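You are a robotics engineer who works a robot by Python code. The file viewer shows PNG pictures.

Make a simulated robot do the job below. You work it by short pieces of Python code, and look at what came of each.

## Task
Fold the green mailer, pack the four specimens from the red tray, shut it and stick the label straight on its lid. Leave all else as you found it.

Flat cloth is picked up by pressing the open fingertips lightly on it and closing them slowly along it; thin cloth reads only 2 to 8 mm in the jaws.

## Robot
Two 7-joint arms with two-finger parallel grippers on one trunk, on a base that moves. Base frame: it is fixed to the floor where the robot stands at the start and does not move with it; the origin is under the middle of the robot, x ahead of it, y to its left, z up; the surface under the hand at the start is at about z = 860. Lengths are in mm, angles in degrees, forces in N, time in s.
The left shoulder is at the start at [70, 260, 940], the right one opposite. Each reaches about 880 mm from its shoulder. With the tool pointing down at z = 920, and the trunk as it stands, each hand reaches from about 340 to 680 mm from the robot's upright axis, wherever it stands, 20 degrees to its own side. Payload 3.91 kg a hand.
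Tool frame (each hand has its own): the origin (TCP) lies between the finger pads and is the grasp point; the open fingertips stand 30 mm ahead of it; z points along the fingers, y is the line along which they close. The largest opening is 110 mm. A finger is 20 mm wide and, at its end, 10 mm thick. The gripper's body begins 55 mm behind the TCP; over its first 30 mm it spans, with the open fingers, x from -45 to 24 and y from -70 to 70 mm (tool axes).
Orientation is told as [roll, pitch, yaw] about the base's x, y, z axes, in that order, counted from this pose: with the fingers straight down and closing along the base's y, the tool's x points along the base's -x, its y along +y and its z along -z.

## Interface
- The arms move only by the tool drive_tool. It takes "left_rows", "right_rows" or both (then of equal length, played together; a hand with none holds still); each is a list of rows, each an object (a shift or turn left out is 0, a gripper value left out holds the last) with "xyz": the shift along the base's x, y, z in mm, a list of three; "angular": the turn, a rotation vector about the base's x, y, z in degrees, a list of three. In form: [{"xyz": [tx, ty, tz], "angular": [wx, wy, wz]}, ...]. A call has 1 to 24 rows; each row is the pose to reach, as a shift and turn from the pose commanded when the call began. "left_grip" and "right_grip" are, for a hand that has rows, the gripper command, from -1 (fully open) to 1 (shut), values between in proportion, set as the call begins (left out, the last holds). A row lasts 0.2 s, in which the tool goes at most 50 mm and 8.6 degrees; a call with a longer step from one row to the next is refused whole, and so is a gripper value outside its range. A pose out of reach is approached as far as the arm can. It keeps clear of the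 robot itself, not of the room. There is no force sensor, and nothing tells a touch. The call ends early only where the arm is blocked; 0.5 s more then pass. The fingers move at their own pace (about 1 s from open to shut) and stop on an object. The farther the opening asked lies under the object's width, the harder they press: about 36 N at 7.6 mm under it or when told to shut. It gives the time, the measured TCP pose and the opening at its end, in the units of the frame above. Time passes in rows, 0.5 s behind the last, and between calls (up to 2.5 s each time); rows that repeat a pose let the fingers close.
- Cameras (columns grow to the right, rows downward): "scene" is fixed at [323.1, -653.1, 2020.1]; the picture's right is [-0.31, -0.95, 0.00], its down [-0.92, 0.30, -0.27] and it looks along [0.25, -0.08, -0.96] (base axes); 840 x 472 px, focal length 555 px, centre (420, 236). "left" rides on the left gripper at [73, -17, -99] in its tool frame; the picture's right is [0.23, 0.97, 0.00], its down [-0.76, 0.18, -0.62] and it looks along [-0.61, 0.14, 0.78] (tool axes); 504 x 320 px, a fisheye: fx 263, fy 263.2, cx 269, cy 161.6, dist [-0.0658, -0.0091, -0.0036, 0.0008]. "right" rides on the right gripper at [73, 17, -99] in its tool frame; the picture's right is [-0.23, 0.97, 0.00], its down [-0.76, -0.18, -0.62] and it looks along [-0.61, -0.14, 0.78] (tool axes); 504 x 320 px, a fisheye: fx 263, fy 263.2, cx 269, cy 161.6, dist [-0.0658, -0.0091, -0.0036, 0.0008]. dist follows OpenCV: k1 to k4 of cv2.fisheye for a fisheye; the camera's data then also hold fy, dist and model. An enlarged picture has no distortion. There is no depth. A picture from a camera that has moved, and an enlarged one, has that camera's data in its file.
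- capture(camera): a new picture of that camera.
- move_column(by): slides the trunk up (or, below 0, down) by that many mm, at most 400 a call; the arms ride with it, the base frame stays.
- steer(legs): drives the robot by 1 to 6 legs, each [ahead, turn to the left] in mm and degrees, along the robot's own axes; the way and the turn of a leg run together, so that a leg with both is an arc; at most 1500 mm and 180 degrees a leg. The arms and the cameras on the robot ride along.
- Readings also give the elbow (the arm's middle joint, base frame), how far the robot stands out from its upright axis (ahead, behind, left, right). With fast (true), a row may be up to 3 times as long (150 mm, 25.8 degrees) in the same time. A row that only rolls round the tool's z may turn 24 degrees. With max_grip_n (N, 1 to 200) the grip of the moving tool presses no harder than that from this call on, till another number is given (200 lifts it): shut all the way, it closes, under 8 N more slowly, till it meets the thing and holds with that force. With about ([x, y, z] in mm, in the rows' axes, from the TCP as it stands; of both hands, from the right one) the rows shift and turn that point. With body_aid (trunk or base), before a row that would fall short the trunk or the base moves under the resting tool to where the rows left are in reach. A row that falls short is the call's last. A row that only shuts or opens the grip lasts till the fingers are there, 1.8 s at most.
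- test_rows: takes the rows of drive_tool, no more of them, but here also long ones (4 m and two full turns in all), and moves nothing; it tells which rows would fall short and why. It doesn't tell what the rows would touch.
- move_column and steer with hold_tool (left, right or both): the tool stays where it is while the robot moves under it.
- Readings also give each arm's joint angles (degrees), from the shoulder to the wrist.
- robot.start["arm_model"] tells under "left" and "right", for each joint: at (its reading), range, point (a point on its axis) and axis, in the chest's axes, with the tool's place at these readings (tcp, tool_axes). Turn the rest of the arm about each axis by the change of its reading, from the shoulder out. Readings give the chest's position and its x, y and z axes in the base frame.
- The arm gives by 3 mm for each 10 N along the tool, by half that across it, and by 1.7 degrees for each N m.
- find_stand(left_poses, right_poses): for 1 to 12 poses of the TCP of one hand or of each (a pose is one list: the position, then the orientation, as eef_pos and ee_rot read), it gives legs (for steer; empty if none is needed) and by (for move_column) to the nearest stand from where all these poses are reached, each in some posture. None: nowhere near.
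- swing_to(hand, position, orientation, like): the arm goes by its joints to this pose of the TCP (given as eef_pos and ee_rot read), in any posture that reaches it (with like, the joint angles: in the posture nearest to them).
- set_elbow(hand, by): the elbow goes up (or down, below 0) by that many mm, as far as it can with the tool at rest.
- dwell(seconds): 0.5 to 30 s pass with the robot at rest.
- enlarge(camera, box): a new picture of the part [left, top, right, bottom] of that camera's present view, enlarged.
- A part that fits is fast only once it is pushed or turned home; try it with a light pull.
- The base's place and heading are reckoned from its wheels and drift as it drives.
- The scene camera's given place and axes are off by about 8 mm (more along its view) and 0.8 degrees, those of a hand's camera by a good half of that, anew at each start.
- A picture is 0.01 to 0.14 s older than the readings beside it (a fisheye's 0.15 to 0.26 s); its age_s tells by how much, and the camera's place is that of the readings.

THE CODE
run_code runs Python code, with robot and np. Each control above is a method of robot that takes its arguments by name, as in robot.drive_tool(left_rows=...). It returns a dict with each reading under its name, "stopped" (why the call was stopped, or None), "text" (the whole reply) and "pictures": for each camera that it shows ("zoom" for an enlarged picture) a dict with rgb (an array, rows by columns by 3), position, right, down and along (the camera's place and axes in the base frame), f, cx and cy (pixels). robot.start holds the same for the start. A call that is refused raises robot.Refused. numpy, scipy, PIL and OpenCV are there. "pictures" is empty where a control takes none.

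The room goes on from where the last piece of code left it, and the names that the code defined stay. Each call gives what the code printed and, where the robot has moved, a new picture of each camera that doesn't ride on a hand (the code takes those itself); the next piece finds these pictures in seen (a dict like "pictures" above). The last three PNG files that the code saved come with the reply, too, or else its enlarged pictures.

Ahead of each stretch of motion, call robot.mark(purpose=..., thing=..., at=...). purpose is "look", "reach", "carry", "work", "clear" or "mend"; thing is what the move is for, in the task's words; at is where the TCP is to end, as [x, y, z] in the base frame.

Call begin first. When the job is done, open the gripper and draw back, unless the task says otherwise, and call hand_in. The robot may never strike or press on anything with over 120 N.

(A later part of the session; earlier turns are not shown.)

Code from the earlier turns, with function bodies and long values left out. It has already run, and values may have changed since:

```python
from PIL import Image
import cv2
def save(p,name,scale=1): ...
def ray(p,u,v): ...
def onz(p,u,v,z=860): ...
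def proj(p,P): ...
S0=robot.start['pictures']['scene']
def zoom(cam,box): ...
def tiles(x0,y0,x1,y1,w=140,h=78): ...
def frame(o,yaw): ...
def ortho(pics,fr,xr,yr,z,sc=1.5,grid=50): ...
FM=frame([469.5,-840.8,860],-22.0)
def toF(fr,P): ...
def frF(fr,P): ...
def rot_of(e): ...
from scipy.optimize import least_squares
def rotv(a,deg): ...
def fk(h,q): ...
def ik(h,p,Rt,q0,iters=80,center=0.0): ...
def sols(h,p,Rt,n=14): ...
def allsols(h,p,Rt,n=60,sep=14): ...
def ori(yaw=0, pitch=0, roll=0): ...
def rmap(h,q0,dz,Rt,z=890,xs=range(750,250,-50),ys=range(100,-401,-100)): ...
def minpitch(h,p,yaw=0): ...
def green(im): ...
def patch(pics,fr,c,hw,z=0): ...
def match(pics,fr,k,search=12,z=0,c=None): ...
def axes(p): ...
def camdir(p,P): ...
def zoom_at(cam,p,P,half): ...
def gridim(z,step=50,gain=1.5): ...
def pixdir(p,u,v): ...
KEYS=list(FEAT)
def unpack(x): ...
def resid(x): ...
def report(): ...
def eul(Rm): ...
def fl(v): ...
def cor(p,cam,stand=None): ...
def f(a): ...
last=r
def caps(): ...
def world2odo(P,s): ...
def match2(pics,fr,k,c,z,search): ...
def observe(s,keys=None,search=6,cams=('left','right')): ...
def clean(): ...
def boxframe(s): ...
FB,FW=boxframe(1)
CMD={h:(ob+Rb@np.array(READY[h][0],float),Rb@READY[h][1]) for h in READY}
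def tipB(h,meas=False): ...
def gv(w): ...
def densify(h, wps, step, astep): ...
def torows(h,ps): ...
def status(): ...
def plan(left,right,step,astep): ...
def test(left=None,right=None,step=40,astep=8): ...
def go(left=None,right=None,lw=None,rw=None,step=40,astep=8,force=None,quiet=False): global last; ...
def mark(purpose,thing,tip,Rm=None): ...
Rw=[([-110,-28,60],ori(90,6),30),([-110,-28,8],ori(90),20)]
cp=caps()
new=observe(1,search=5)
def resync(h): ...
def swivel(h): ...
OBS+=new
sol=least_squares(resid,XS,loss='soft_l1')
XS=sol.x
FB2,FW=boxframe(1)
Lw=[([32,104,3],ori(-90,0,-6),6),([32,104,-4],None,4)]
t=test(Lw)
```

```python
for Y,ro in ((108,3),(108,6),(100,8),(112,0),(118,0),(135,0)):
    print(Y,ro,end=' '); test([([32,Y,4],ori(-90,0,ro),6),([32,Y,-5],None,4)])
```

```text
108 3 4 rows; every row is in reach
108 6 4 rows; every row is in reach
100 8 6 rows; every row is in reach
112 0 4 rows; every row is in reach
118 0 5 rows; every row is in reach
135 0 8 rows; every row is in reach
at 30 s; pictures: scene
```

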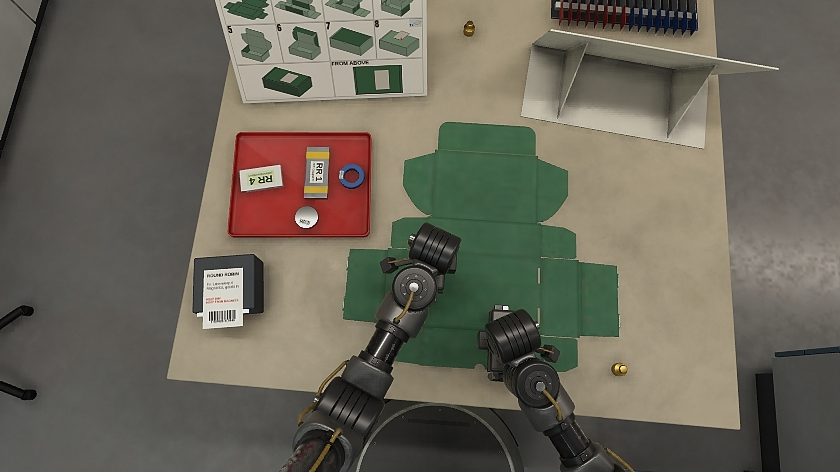

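```python
mark('work','green mailer, hold the floor',[32,111,-4],ori(-90,0,2))
go([([32,111,3],ori(-90,0,2),6),([32,111,-4],None,4)])
print(last['text'])
pr=robot.capture(camera='right')['pictures']['right']
z1=zoom_at('right',cor(pr,'right'),frF(FB,[-158,-10,0]),32)
pl=robot.capture(camera='left')['pictures']['left']
z2=zoom_at('left',cor(pl,'left'),frF(FB,[80,120,0]),32)
Image.fromarray(np.hstack([z1['rgb'],z2['rgb']])).resize((1512,756),Image.LANCZOS).save('l.png')
print(toF(FB,cor(z1,'right')['position']),z1['f'],toF(FB,cor(z2,'left')['position']),z2['f'])
```

```text
!! None ["left joints allow a turn about the tool's z of: [260.0, -60.0]"]
left tip cmd [ 32. 111.  -4.] meas-cmd [-0.9  0.6  5.9] rot [-0.1 -0.1 -0.3] w 110.0 q [ 21  -8 -25  74   3 -97 -66]
right tip cmd [-110.  -28.    8.] meas-cmd [0.8 1.2 0. ] rot [ 0.  -0.   0.1] w 110.1 q [   3    0  -36  102    9 -104  -63]
time: 30.7
left_eef_pos: [540.8, -756.5, 892.8]
left_ee_rot: [0.1, 1.9, -111.5]
left_width: 110.0
left_joint angles: [21.0, -8.0, -25.2, 73.5, 2.8, -96.7, -66.4]
left_elbow: [329.6, -537.8, 1083.5]
right_eef_pos: [360.3, -833.7, 898.9]
right_ee_rot: [0.0, 0.0, 68.8]
right_width: 110.1
right_joint angles: [3.4, 0.4, -36.4, 101.5, 9.4, -104.3, -62.9]
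right_elbow: [61.9, -900.7, 1042.3]
left joints allow a turn about the tool's z of: [260.0, -60.0]
trunk travel left (down, up): [-930.0, 10.0]
robot x, y, heading: [42.9, -633.6, -21.8]
stands out: [579.0, 284.0, 325.0, 328.0]
chest position: [41.3, -631.2, 1420.0]
chest axes: [[0.9306, -0.3661, 0.0012], [0.3661, 0.9306, -0.0003], [-0.001, 0.0007, 1.0]]
[-126.47424363  -98.48351252  126.93854392] 1736.3 [ 16.3584977  178.49767679 132.27421398] 1752.7
at 31 s; pictures: scene, l.png
```

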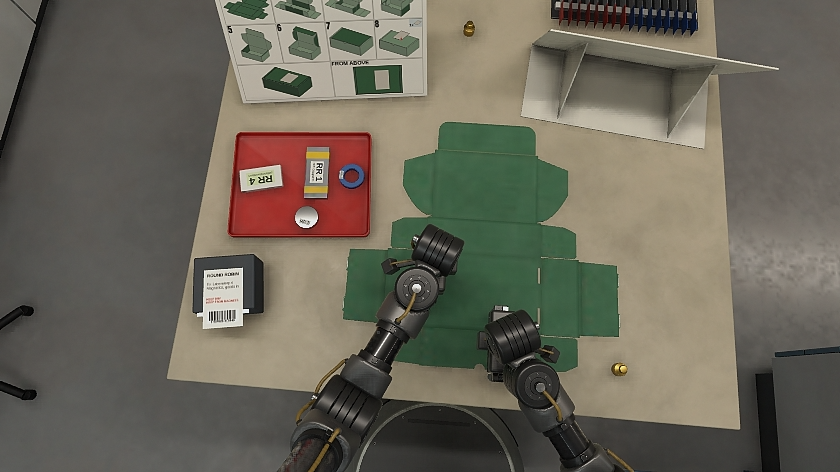

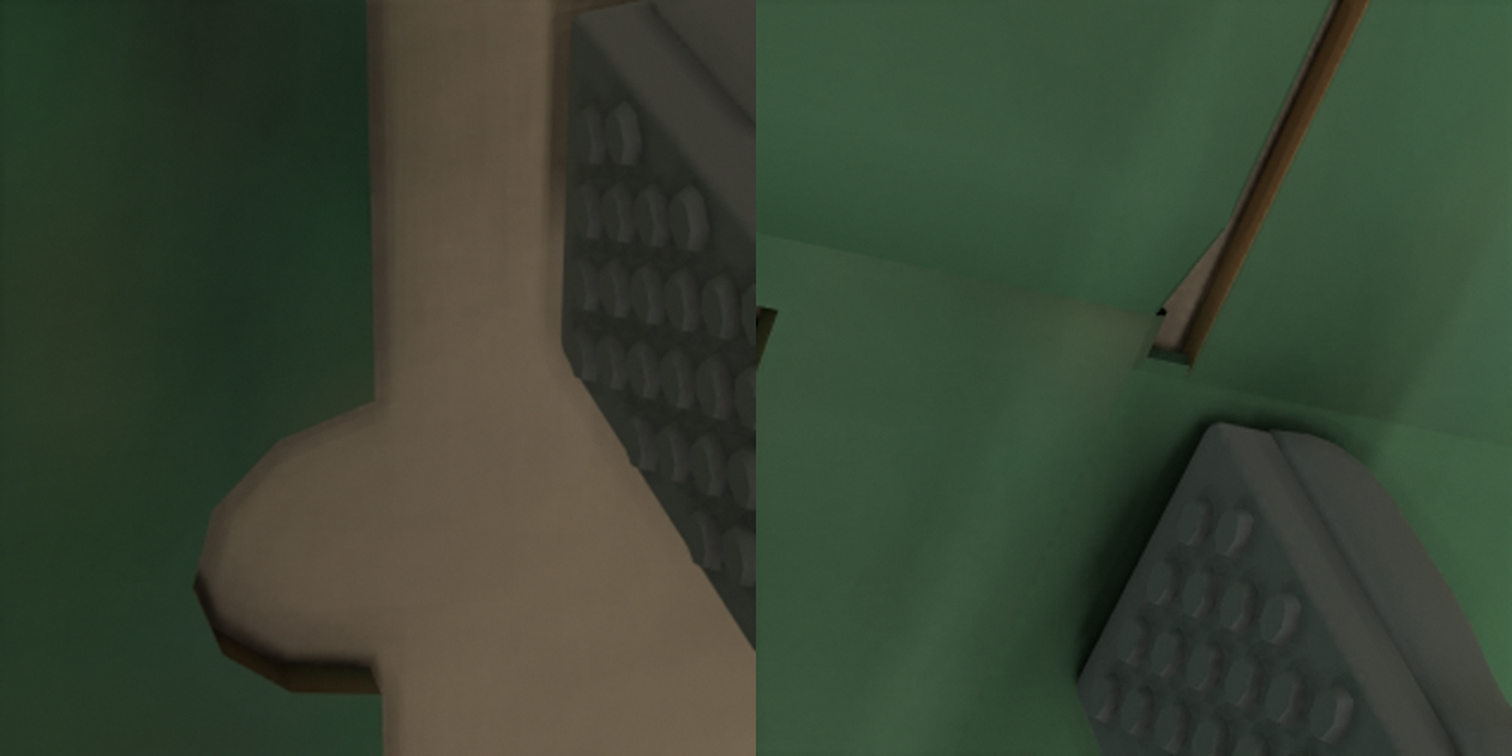

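```python
FB=(np.array([*FB2[0][:2],862.3]),FB2[1])
def padpose(pad,Rm,toward,w=110):
    # pad: lower edge of the pushing pad; toward: rough direction from it to the other finger
    y=Rm[:,1]*np.sign(Rm[:,1]@np.array(toward,float)); return np.array(pad,float)+y*w/2
Yp=-28
wp=[]
def fw(X,z,pit,step): Rm=ori(90,pit); wp.append((padpose([X,Yp,z],Rm,[1,0,0]),Rm,step))
fw(-163,-3,2,5); fw(-156,-2.8,2,3.6)
for th,Rr in ((4,75.3),(9,75),(16,74.8),(24,74.6),(33,74.5),(42,74.5),(52,74.5)):
    t=np.radians(th); fw(-80.5-Rr*np.cos(t)-1.5*np.sin(t),Rr*np.sin(t)-1.5*np.cos(t),2+th*0.25,20)
t=test(None,wp)
if 'every row' in t['text']:
    mark('work','green mailer, front wall',wp[-1][0],wp[-1][1]); go(None,wp)
def look(sz=(882,560)):
    global cp
    cp=caps(); Image.fromarray(np.hstack([cv2.resize(cp[c]['rgb'],sz) for c in cp])).save('l.png')
look()
```

```text
11 rows; every row is in reach
!! None ["right joints allow a turn about the tool's z of: [10.0, -140.0]"]
left tip cmd [ 32.  111.1  -5.4] meas-cmd [-0.9  0.6  6. ] rot [ 0.2 -0.  -0.2] w 110.0 q [ 21  -8 -26  74   3 -97 -66]
right tip cmd [-74.4 -28.   72. ] meas-cmd [0.4 0.8 1.6] rot [-0.1 -0.1  0. ] w 110.1 q [  10    8  -47  114    7 -104  -49]
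at 34 s; pictures: scene, l.png
```

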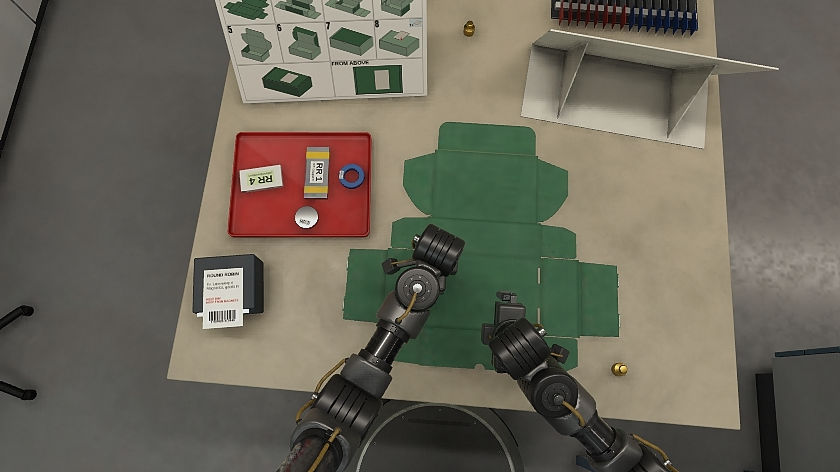

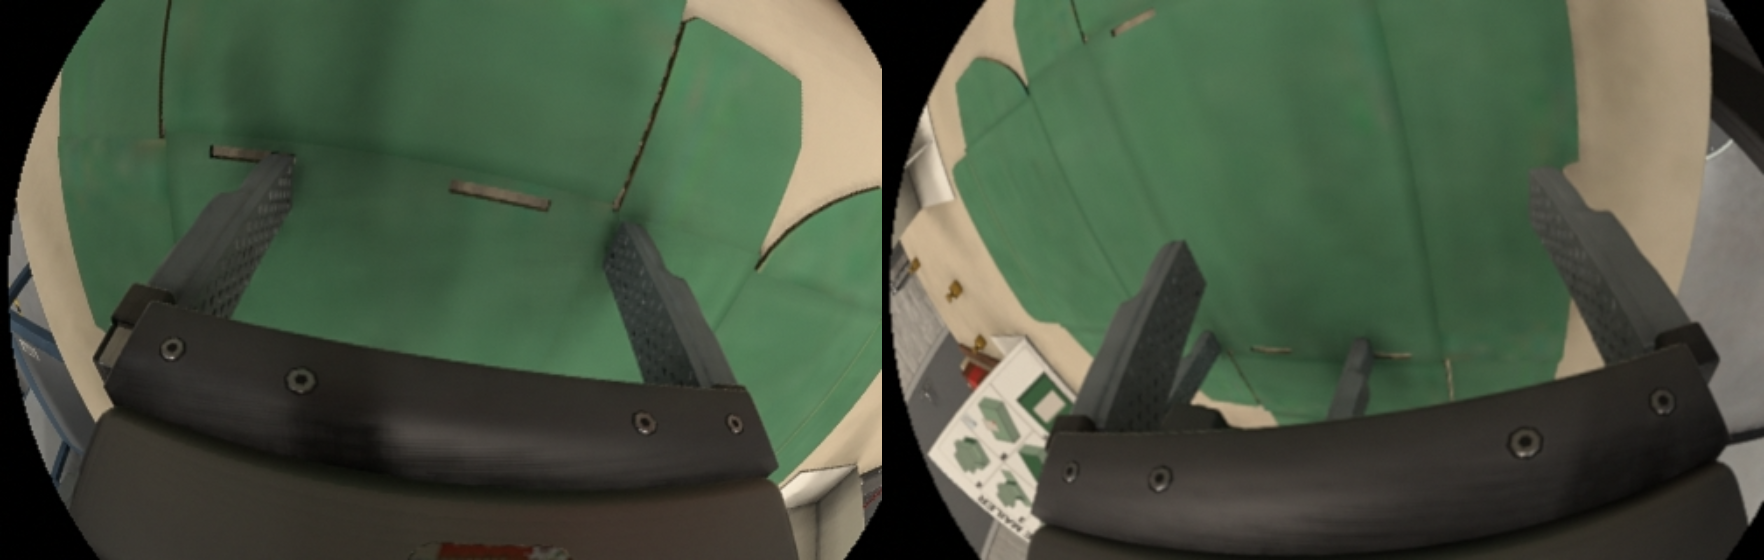

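```python
def scene_obs(keys=None,search=5,fr=None):
    C,zt,tip,pts,stn=unpack(XS); p=cor(S0,'scene'); out={}
    for k in keys or KEYS:
        c=pts[KEYS.index(k)]; z=zoom_at('scene',p,frF(FM,[*c,zt-860]),22)
        Q,sc=match2([cor(z,'scene')],FM,k,c,zt-860,search)
        if Q is not None and sc>0.93: out[k]=(Q[:2]-c).round(2)
    return out
print(scene_obs())
def onplaneB(p,u,v,axis,val,fr=None):
    fr=fr or FB; o,d=ray(p,u,v); o=toF(fr,o); d=d@fr[1]; return o+d*(val-o[axis])/d[axis]
zc=cor(z1,'right'); a=onplaneB(zc,375/1.5,660/1.5,2,0); print(a, onplaneB(zc,382/1.5,693/1.5,1,a[1]))
zc=cor(z2,'left'); a=onplaneB(zc,(1272-756)/1.5,200/1.5,2,0); print(a, onplaneB(zc,(1248-756)/1.5,200/1.5,0,a[0]))
for h,c in (('right',[-120,-130,0]),('left',[-120,125,0])):
    p=cor(cp[h],h); z=zoom_at(h,p,frF(FB,c),70); save(z,h+'.png',1.5)
```

```text
{'s3': array([-0.05, -0.02]), 'notch': array([-0.03,  0.02]), 'il_b': array([-0.06,  0.15]), 'il_f': array([-0.03, -0.05]), 'ir_b': array([0.07, 0.02]), 'ir_f': array([ 0.03, -0.07]), 'efr': array([-0.02, -0.06]), 'ebl': array([0.01, 0.08]), 'ebr': array([ 0.06, -0.01]), 'dl': array([0.07, 0.08]), 'dr': array([0., 0.]), 'tl': array([-0.05, -0.  ]), 'tr': array([-0.01,  0.01]), 'gl': array([ 0.01, -0.06]), 'gr': array([-0.03, -0.12]), 'jr': array([-0.06, -0.02]), 'kl': array([ 0.05, -0.01]), 'kr': array([ 0.01, -0.12])}
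[-158.09079184    7.3773131     0.        ] [-157.66617395    7.3773131     3.12733173]
[ 82.6504984  134.19797381   0.        ] [ 82.6504984  133.04876089  -2.53808612]
Traceback (most recent call last):
  File "code33", line 15, in <module>
    p=cor(cp[h],h); z=zoom_at(h,p,frF(FB,c),70); save(z,h+'.png',1.5)
                                                 ~~~~^^^^^^^^^^^^^^^^
  File "code2", line 4, in save
    im=Image.fromarray(p['rgb'])
                       ~^^^^^^^
TypeError: 'NoneType' object is not subscriptable
at 34 s; pictures: 279_zoom.png, 280_zoom.png, 281_zoom.png
```

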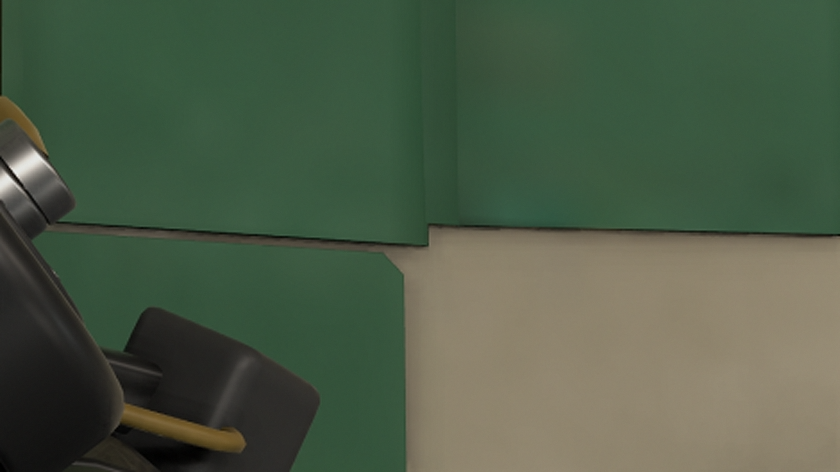

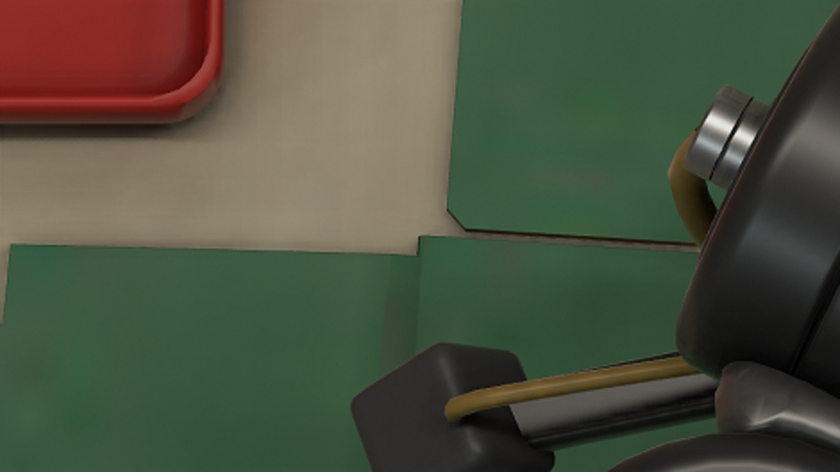

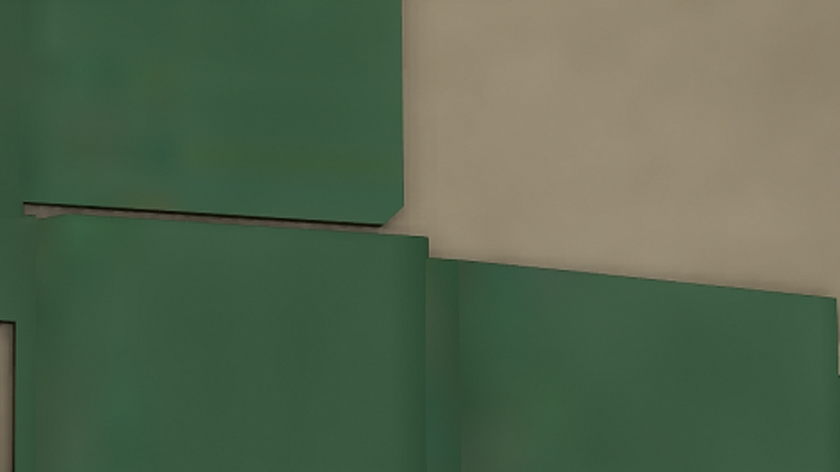

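```python
def go(left=None,right=None,lw=None,rw=None,step=40,astep=8,force=None,quiet=False):
    global last
    P,n=plan(left,right,step,astep)
    for a in range(0,n,24):
        kw={h+'_rows':torows(h,P[h][a:a+24]) for h in P}
        if a==0:
            if lw is not None: kw['left_grip']=gv(lw)
            if rw is not None: kw['right_grip']=gv(rw)
            if force: kw['max_grip_n']=force
        last=robot.drive_tool(**kw)
        for h in P: CMD[h]=P[h][a:a+24][-1]
        extra=[l for l in last['text'].split('\n') if not l.startswith(('time','left_','right_','trunk','robot x','stands','chest')) and 'joints allow' not in l]
        if last['stopped'] or extra:
            print('!!',last['stopped'],extra); status()
            if last['stopped'] or any('out of reach' in l for l in extra): return False
    if not quiet: status()
    return True
def ok(left=None,right=None,**k): return 'every row' in test(left,right,**k)['text']
def handzoom(h,P,half=40):
    p=cor(robot.capture(camera=h)['pictures'][h],h); z=zoom_at(h,p,frF(FB,P),half); return None if z is None else cor(z,h)
def showz(zs,name='z.png',s=700,gain=1.3):
    ims=[cv2.resize(np.clip(z['rgb']*gain,0,255).astype(np.uint8),(int(s*z['rgb'].shape[1]/z['rgb'].shape[0]),s),interpolation=cv2.INTER_CUBIC) for z in zs if z is not None]
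    Image.fromarray(np.hstack(ims)).save(name)
wp=[]; fw(-160,25,6,30); fw(-163,4,2.5,15); fw(-162,-4.5,2.5,5)
mark('mend','green mailer, front wall',wp[-1][0],wp[-1][1]); go(None,wp)
za=handzoom('right',[-160,Yp,0],35)
wp=[]; fw(-155,-4,2.5,3); go(None,wp)
zb=handzoom('right',[-160,Yp,0],35); showz([za,zb])
```

```text
left tip cmd [ 32.  111.1  -5.4] meas-cmd [-0.9  0.6  6. ] rot [ 0.2 -0.  -0.2] w 110.0 q [ 21  -8 -26  73   3 -97 -66]
right tip cmd [-107.1  -28.    -2.1] meas-cmd [ 1.5 -0.1  2.1] rot [-0.4  0.1  0. ] w 110.1 q [   3    2  -38  101    8 -101  -60]
left tip cmd [ 32.  111.1  -5.4] meas-cmd [-0.9  0.6  6. ] rot [ 0.2 -0.  -0.2] w 110.0 q [ 21  -8 -26  73   3 -97 -66]
right tip cmd [-100.1  -28.    -1.6] meas-cmd [-0.8  2.4  2.1] rot [-0.2  0.6  0.2] w 110.1 q [   4    1  -37  100    8 -102  -61]
at 36 s; pictures: scene, z.png
```

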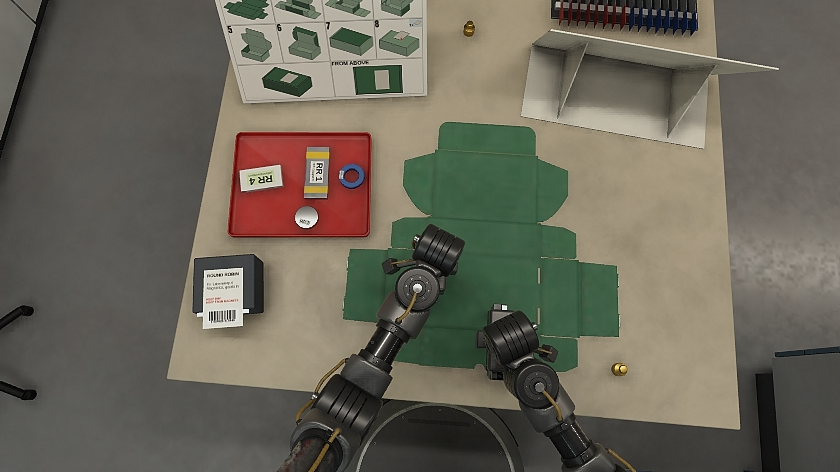

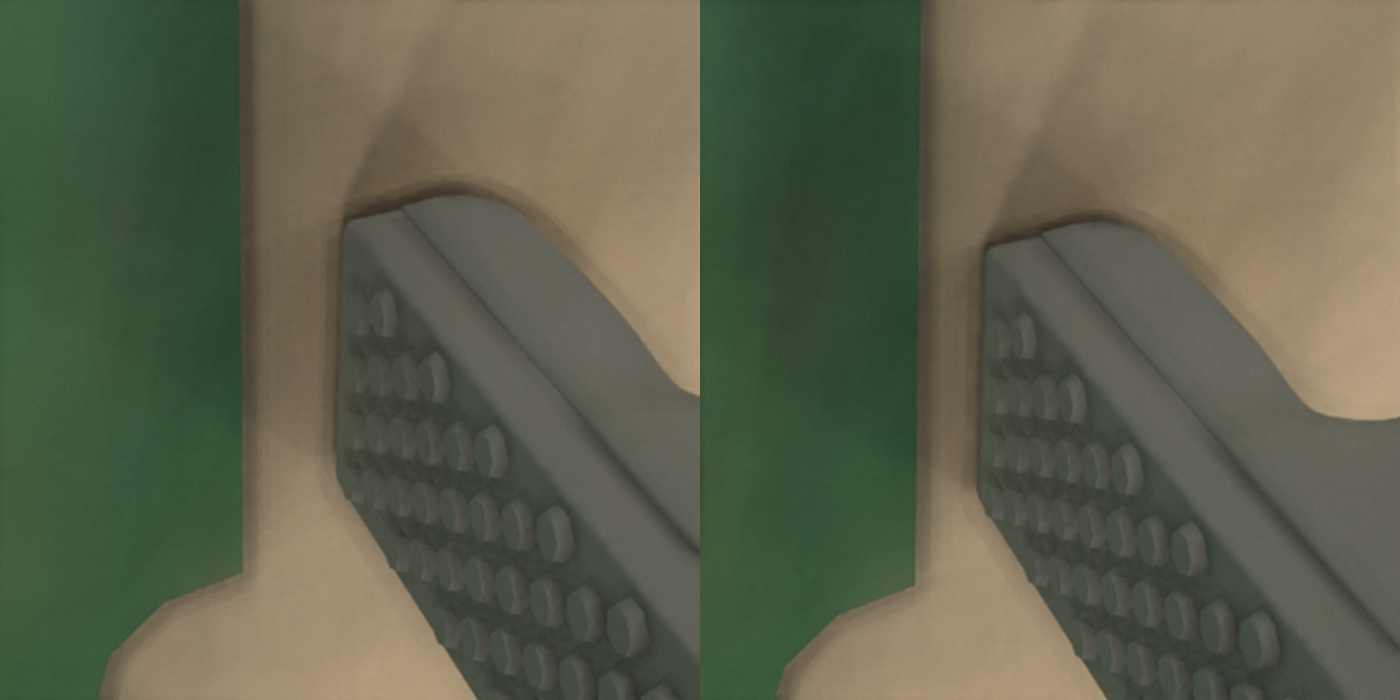

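```python
k=504/700
for z,e,p1,p2 in ((za,(241,350),(343,222),(335,480)),(zb,(917-700,350),(984-700,246),(977-700,500))):
    print('edge',onplaneB(z,e[0]*k,e[1]*k,2,0).round(1),'pad',onplaneB(z,p1[0]*k,p1[1]*k,2,-2.2).round(1),onplaneB(z,p2[0]*k,p2[1]*k,2,-2.2).round(1),'cam',toF(FB,z['position']).round(1))
print(last['text'])
new=observe(1,search=8)
```

```text
edge [-155.7  -31.4    0. ] pad [-162.3  -37.8   -2.2] [-162.3  -18.9   -2.2] cam [-127.7  -99.3  117.8]
edge [-153.8  -31.8    0. ] pad [-158.4  -37.1   -2.2] [-158.5  -17.9   -2.2] cam [-123.   -98.2  116.8]
time: 36.2
left_eef_pos: [540.8, -756.7, 892.9]
left_ee_rot: [0.0, 2.2, -111.5]
left_width: 110.0
left_joint angles: [21.1, -7.9, -25.6, 73.4, 2.8, -96.8, -66.1]
left_elbow: [329.9, -535.3, 1080.4]
right_eef_pos: [367.5, -835.0, 892.8]
right_ee_rot: [-1.9, 0.2, 68.9]
right_width: 110.1
right_joint angles: [3.7, 0.9, -37.1, 100.3, 7.9, -101.5, -61.0]
right_elbow: [62.8, -906.5, 1043.0]
right joints allow a turn about the tool's z of: [40.0, -140.0]
trunk travel left (down, up): [-930.0, 10.0]
robot x, y, heading: [42.9, -633.5, -21.8]
stands out: [579.0, 284.0, 325.0, 329.0]
chest position: [41.1, -631.2, 1419.7]
chest axes: [[0.9305, -0.3663, 0.0013], [0.3663, 0.9305, -0.0003], [-0.0011, 0.0007, 1.0]]
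left: s1[ 0.4 -1. ] ebl[-0.7 -1.5] gl[-0.6 -0.8] 
right: s3[0.2 1.1] s4[1.1 1.2] notch[ 3.  -0.6] tl[5.4 0.6]
at 36 s; pictures: 298_zoom.png, 299_zoom.png, 300_zoom.png
```

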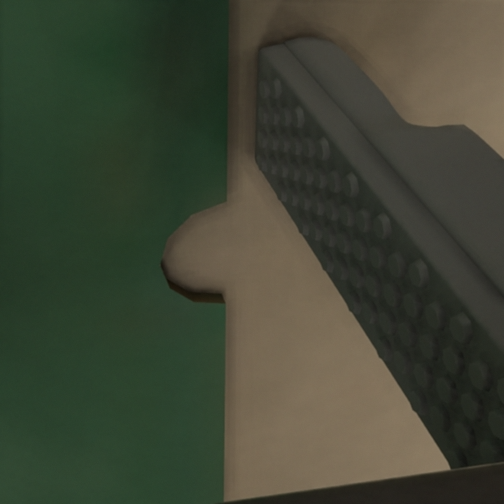

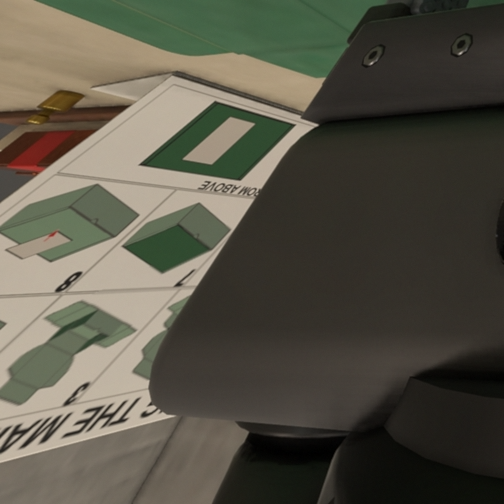

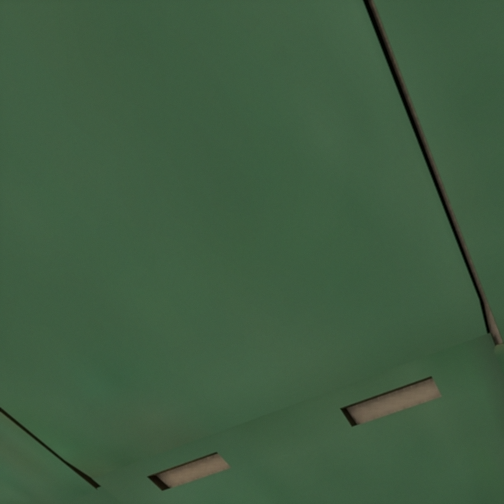

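```python
wp=[]; fw(-149.5,-3.5,2.5,3); mark('work','green mailer, front wall',wp[-1][0],wp[-1][1]); go(None,wp)
zb=handzoom('right',[-158,Yp,0],35)
print(scene_obs(['s3','ir_f','ir_b','il_f','il_b','tl','efr']))
showz([zb],'z.png');showz([zb],'z1.png',8);showz([zb],'z2.png',8)
```

```text
left tip cmd [ 32.  111.1  -5.4] meas-cmd [-0.4  0.5  6. ] rot [ 0.1 -0.1  0. ] w 109.9 q [ 21  -8 -25  73   3 -97 -66]
right tip cmd [-94.6 -28.   -1.1] meas-cmd [-3.7  0.8  0.1] rot [-0.4  1.   0.3] w 110.1 q [   4    0  -36  100    8 -102  -62]
{'s3': array([3.4 , 0.43]), 'il_f': array([-0.82, -0.8 ]), 'il_b': array([-0.85,  0.85]), 'tl': array([1.13, 3.9 ]), 'efr': array([ 4.17, -1.55])}
at 37 s; pictures: scene, z.png, z1.png, z2.png
```

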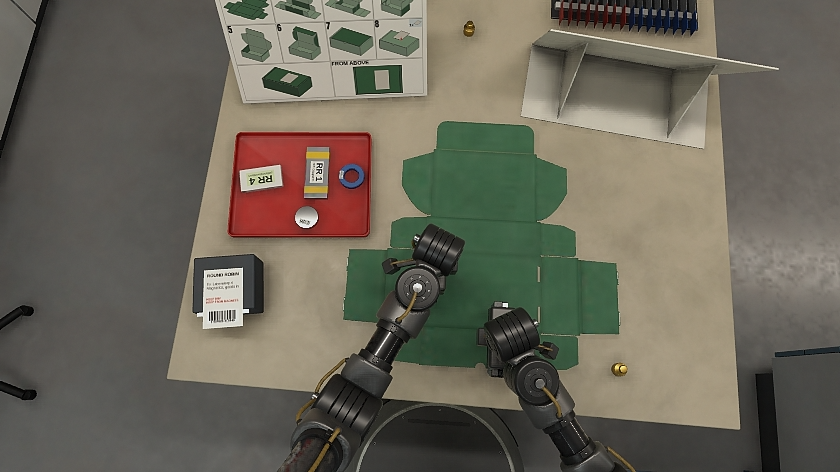

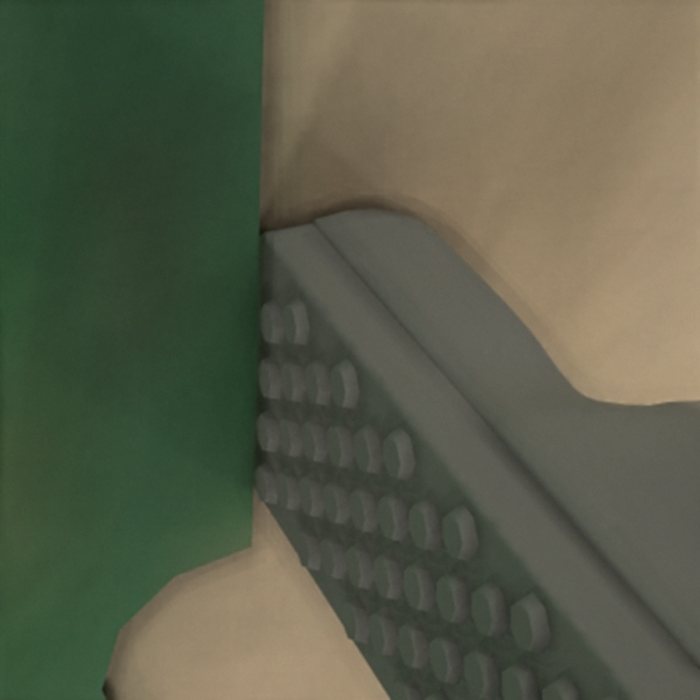

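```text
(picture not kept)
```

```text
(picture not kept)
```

```python
Hx=-75.8
def arcw(lst,step=20):
    for th,Rr in lst:
        t=np.radians(th); fw(Hx-Rr*np.cos(t)-2*np.sin(t),Rr*np.sin(t)-2*np.cos(t),2.5+th*0.3,step)
wp=[]; arcw(((2,73.5),(6,73.3),(12,73.2),(18,73.1),(25,73)))
mark('work','green mailer, front wall',wp[-1][0],wp[-1][1]); go(None,wp)
zb=handzoom('right',[-148,Yp,30],45); look(); showz([zb],'z.png')
```

```text
left tip cmd [ 32.  111.1  -5.4] meas-cmd [ 0.1 -0.7  6. ] rot [-0.1 -0.   0.3] w 109.7 q [ 21  -8 -25  73   3 -97 -66]
right tip cmd [-88.6 -28.   38.6] meas-cmd [-0.9  1.3 -0.1] rot [-0.1 -0.1  0.2] w 110.1 q [   7    7  -45  109   11 -102  -55]
at 39 s; pictures: scene, l.png, z.png
```

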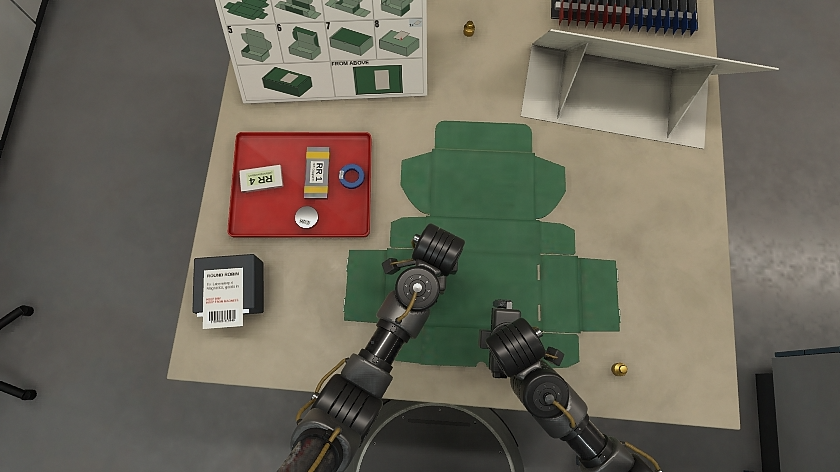

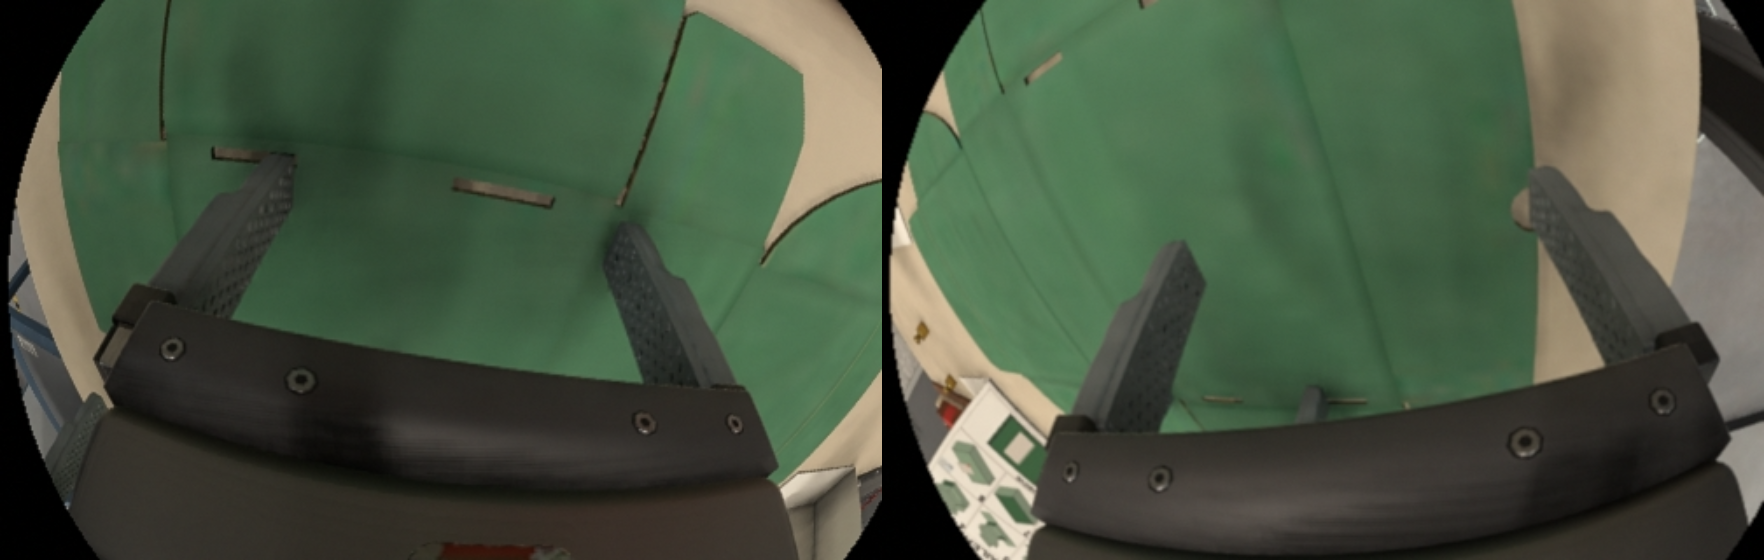

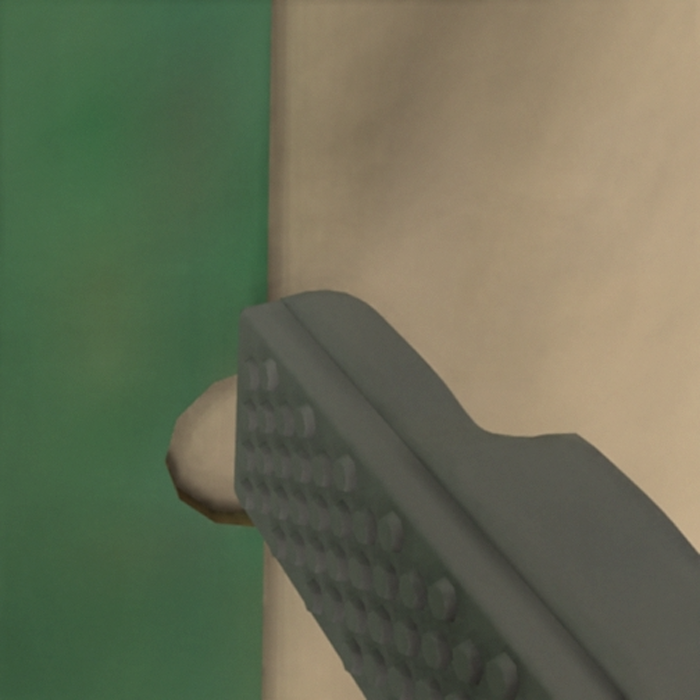

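```python
C,zt,tip,pts,stn=unpack(XS)
FW0=boxframe(1)[1]
MODEL={k:toF(FW0,frF(FM,[*pts[KEYS.index(k)],zt-860]))[:2] for k in KEYS}
FWb=(FW0[0].copy(),FW0[1].copy())   # blank frame in the scene camera's world
W2O=(FB[0]-FB[1]@FW0[1].T@FW0[0], FB[1]@FW0[1].T)  # world -> odometry
def sc2odo(p):
    q=cor(p,'scene'); t,Rm=W2O
    q.update(position=Rm@q['position']+t,right=Rm@q['right'],down=Rm@q['down'],along=Rm@q['along']); return q
SCN=sc2odo(S0)
def szoom(P,half=22,fr=None): return sc2odo(zoom_at('scene',SCN,frF(fr or FB,P),half))
def fitframe(keys=None,search=14,apply=True,thr=0.93):
    global FB
    A=[];Bp=[];ks=[]
    for k in keys or KEYS:
        c=MODEL[k]; Q,sc=match2([szoom([*c,0],26)],FB,k,c,0,search)
        if Q is not None and sc>thr: A.append(c);Bp.append(Q[:2]);ks.append(k)
    A=np.array(A);Bp=np.array(Bp)
    for it in range(4):
        Ac=A-A.mean(0);Bc=Bp-Bp.mean(0); ang=np.arctan2((Ac[:,0]*Bc[:,1]-Ac[:,1]*Bc[:,0]).sum(),(Ac*Bc).sum())
        R2=rotv([0,0,1],np.degrees(ang)); t=Bp.mean(0)-R2[:2,:2]@A.mean(0); res=Bp-(A@R2[:2,:2].T+t); e=np.linalg.norm(res,axis=1)
        if e.max()<0.8 or len(A)<=3: break
        m=np.arange(len(A))!=e.argmax(); print('drop',ks[e.argmax()],res[e.argmax()].round(1)); A=A[m];Bp=Bp[m];ks=[k for k,mm in zip(ks,m) if mm]
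    print('shift',t.round(1),'turn',round(np.degrees(ang),2),ks,'res',e.max().round(2))
    if apply: FB=(frF(FB,[*t,0]),FB[1]@R2)
FB_start=FB
fitframe(); status()
def blank(name='n.png'):
    for i in range(3): Image.fromarray(np.zeros((4,4,3),np.uint8)).save(f'n{i}.png')
Image.fromarray(np.zeros((4,4,3),np.uint8)).save('n.png')
```

```text
shift [ 4.4 -0.3] turn 1.33 ['s3', 's4', 'notch', 'il_b', 'il_f', 'ir_b', 'ir_f', 'efr', 'ebl', 'ebr', 'dl', 'dr', 'tl', 'tr', 'gl', 'gr', 'jr', 'kl', 'kr'] res 0.47
left tip cmd [ 30.2 110.8  -5.4] meas-cmd [ 0.  -0.7  6. ] rot [-0.1  0.   0.3] w 109.7 q [ 21  -8 -25  73   3 -97 -66]
right tip cmd [-93.7 -25.5  38.6] meas-cmd [-0.9  1.3 -0.1] rot [-0.1 -0.1  0.2] w 110.1 q [   7    7  -45  109   11 -102  -55]
at 39 s; pictures: none, as the robot has not moved
```

```python
Yp=-32
Rm=ori(90,1.7)
wp=[([-113.7,Yp,8],Rm,16),([-113.7,Yp,-3.0],Rm,5)]
mark('mend','green mailer, front wall',wp[-1][0],Rm); go(None,wp,rw=92,force=200)
za=handzoom('right',[-118,Yp,0],110)
go(None,[([-113.7,Yp,-3.6],Rm,0.21)],rw=80)
zb=handzoom('right',[-118,Yp,0],110); showz([za,zb],'z.png',900)
```

```text
left tip cmd [ 30.2 110.8  -5.4] meas-cmd [ 0.  -0.7  6. ] rot [-0.1  0.   0.3] w 109.7 q [ 21  -8 -25  73   3 -97 -66]
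right tip cmd [-113.7  -32.    -3. ] meas-cmd [1.3 0.6 2.5] rot [-0.   0.  -0.1] w 92.2 q [   3    2  -37  102   11 -102  -65]
left tip cmd [ 30.2 110.8  -5.4] meas-cmd [ 0.1 -0.8  6. ] rot [-0.  -0.2  0.2] w 109.7 q [ 21  -8 -25  73   3 -97 -66]
right tip cmd [-113.7  -32.    -3.6] meas-cmd [-1.1  0.4  2.3] rot [ 0.  -0.1  0.1] w 80.7 q [   3    2  -37  102   11 -102  -65]
at 41 s; pictures: scene, z.png
```

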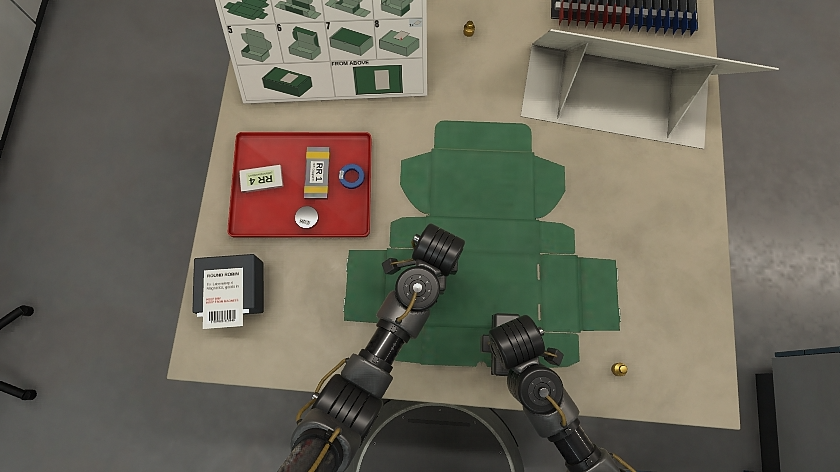

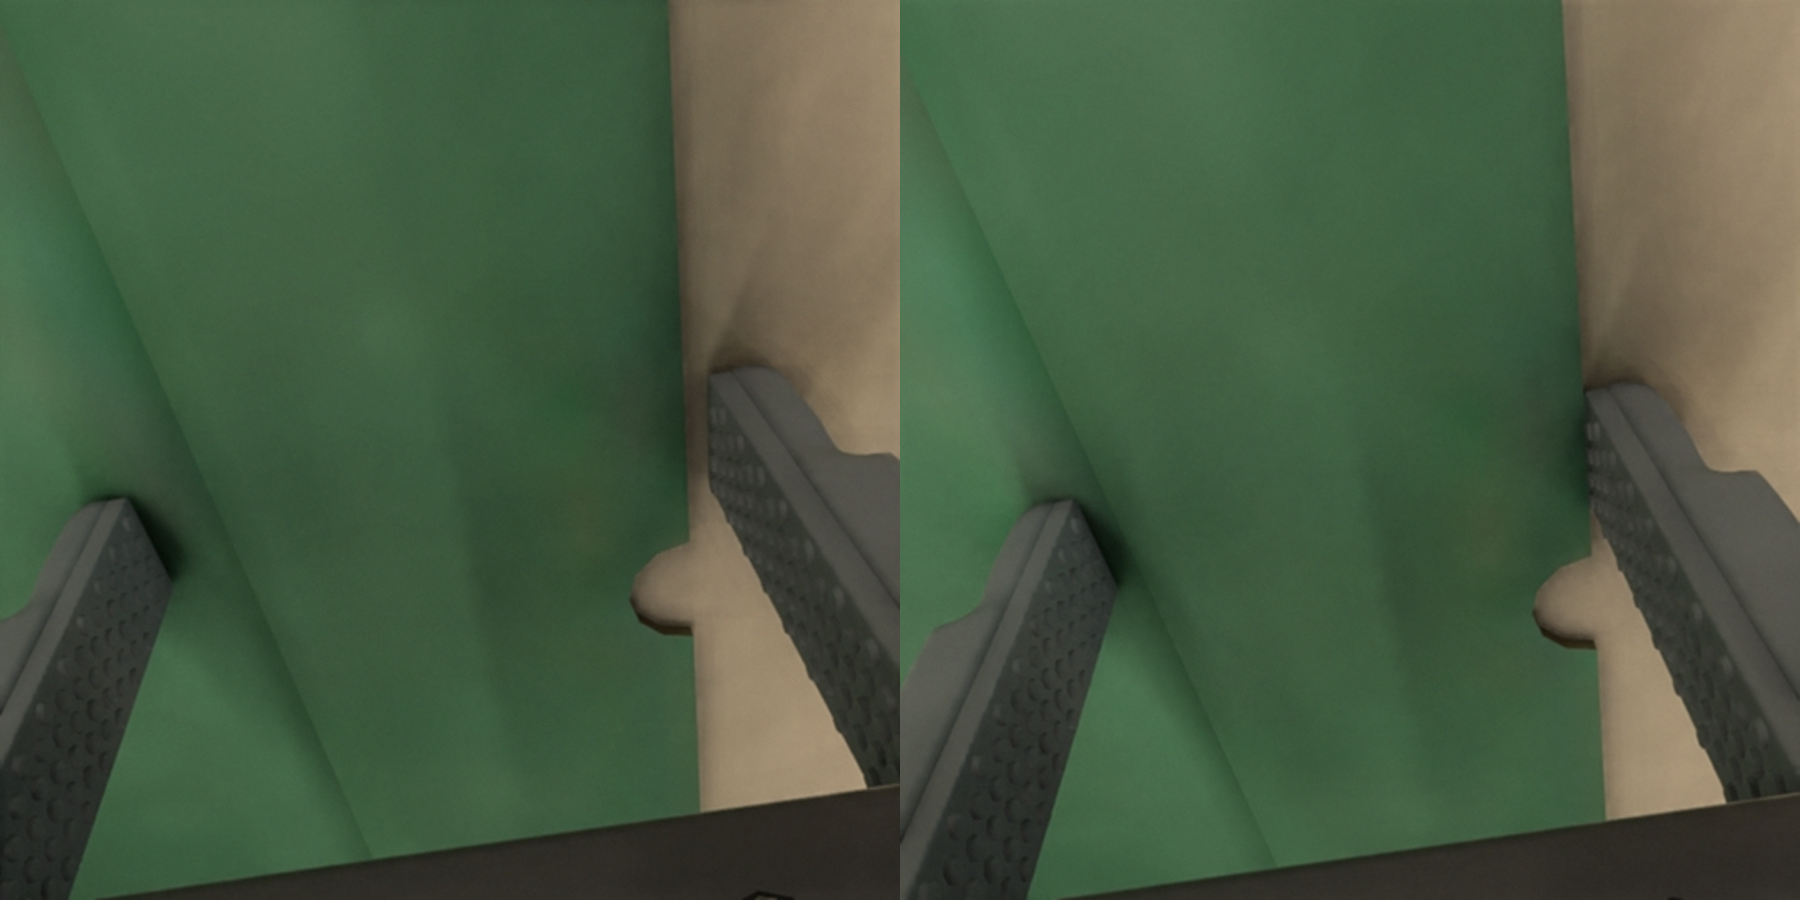

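```python
def rock(piv,off,Rm): # tip centre such that the point 'off' mm along the closing line (toward +X) sits at piv
    y=Rm[:,1]*np.sign(Rm[0,1]); return np.array(piv,float)-y*off
mark('work','green mailer, front wall',[-112,Yp,4],ori(90,-10))
go(None,[([-113,Yp,-8.5],ori(90,0.7),3)],quiet=True)
go(None,[([-112,Yp,-8.5],ori(90,0.7),0.34)],rw=76)
za=handzoom('right',[-118,Yp,0],110)
piv=np.array([-112+48,Yp,-8.0])
wp=[(rock(piv,48,ori(90,p)),ori(90,p)) for p in (-1.5,-4,-7,-10)]
if ok(None,wp): go(None,wp)
zb=handzoom('right',[-118,Yp,0],110); showz([za,zb],'z.png',900)
```

```text
left tip cmd [ 30.2 110.8  -5.4] meas-cmd [-0.3 -0.9  6.6] rot [-0.  -0.2  0.1] w 109.0 q [ 21  -8 -25  73   3 -96 -66]
right tip cmd [-112.   -32.    -8.5] meas-cmd [-2.9  0.4  7.1] rot [-0.2 -1.1 -0.1] w 80.0 q [   3    2  -37  102   10 -102  -65]
4 rows; every row is in reach
left tip cmd [ 30.2 110.8  -5.4] meas-cmd [-0.5 -0.8  6.6] rot [-0.  -0.2  0.1] w 109.0 q [ 21  -8 -25  73   3 -96 -66]
right tip cmd [-111.3  -32.     0.3] meas-cmd [-3.1 -0.   7.1] rot [-0.3 -1.2  0.1] w 79.7 q [   6   -4  -30   96   10 -111  -71]
at 44 s; pictures: scene, z.png
```

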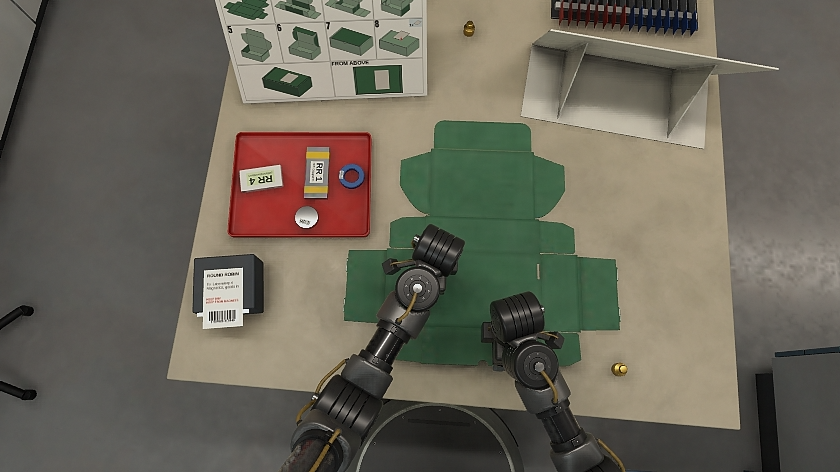

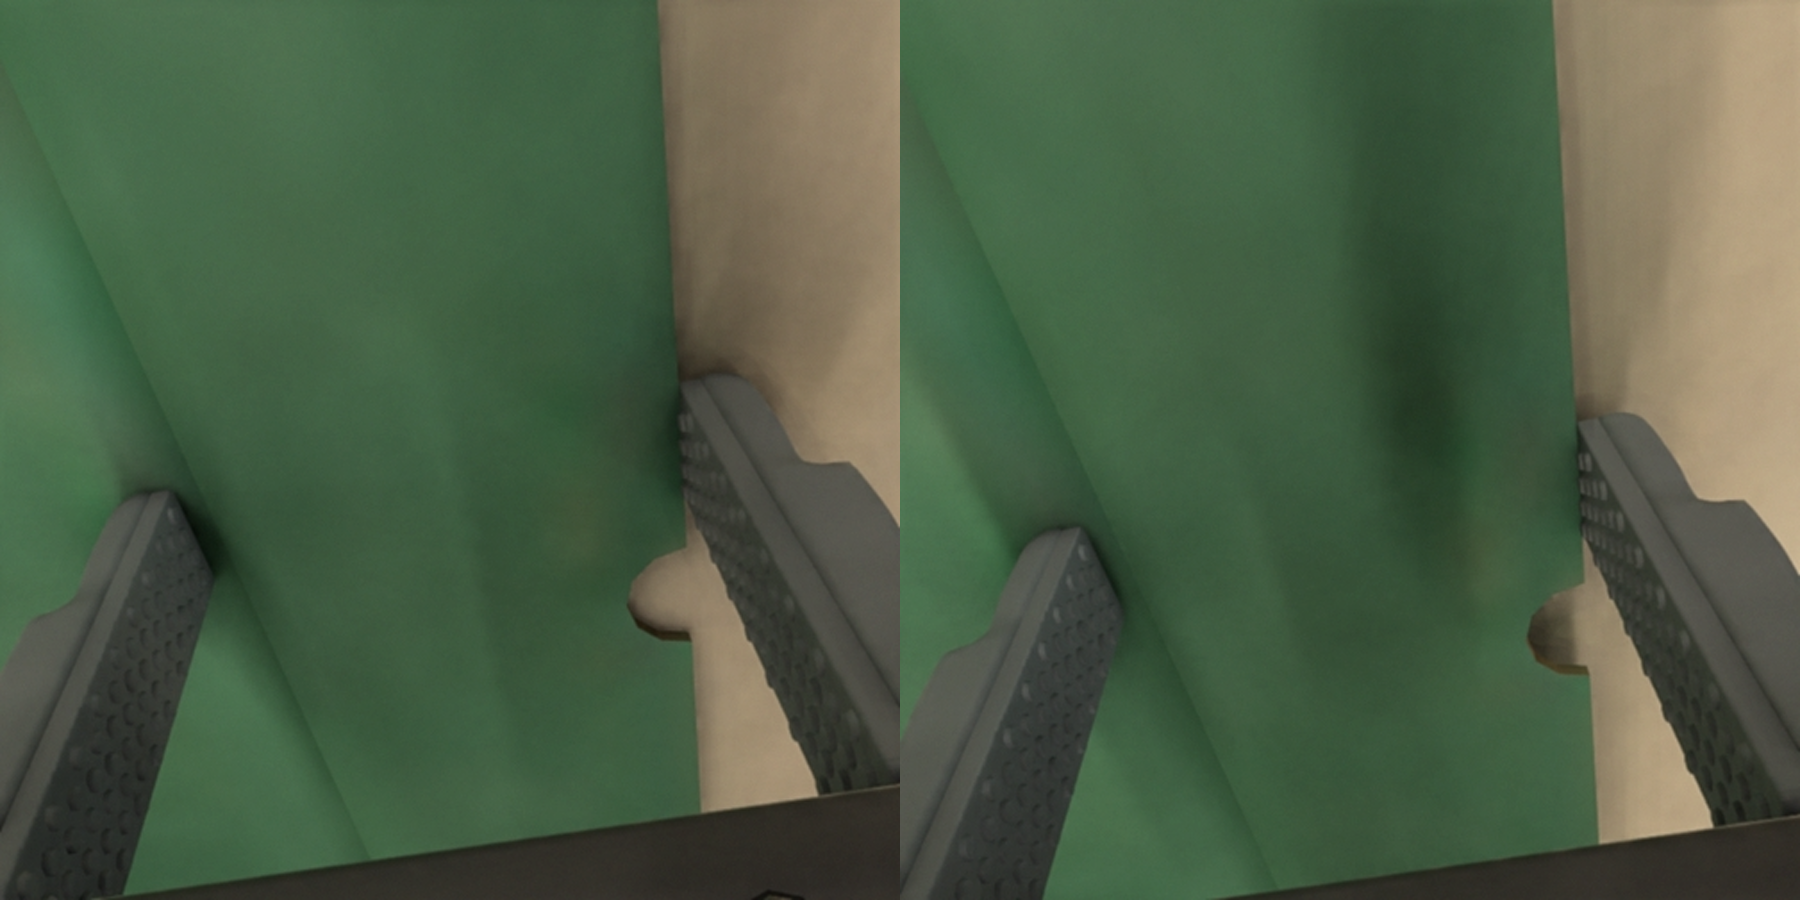

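```python
Hx=-76
wp=[]
for th,pit in ((10,-12),(15,-11.5),(22,-9.5),(31,-7),(42,-4),(54,-1),(67,1),(80,3),(92,4),(103,5)):
    t=np.radians(th); Rr=74-0.012*th; Rm=ori(90,pit)
    wp.append((padpose([Hx-Rr*np.cos(t)-2*np.sin(t),Yp,Rr*np.sin(t)-2*np.cos(t)],Rm,[1,0,0],76),Rm,25))
cL,RL=tipB('left'); Lw=[(cL+[0,0,-4],None,5)]
if ok(Lw,wp):
    mark('work','green mailer, front wall',wp[-1][0],wp[-1][1]); go(Lw,wp)
look()
```

```text
10 rows; every row is in reach
left tip cmd [ 30.2 110.8  -9.4] meas-cmd [-0.3 -1.  10.4] rot [-0.1  0.   0.3] w 109.7 q [ 21  -8 -25  73   3 -97 -66]
right tip cmd [-23.7 -32.   74.7] meas-cmd [2.1 0.9 0.5] rot [-0.1  0.2  0.2] w 76.4 q [  14   -3  -31  100    7 -110  -68]
at 46 s; pictures: scene, l.png
```

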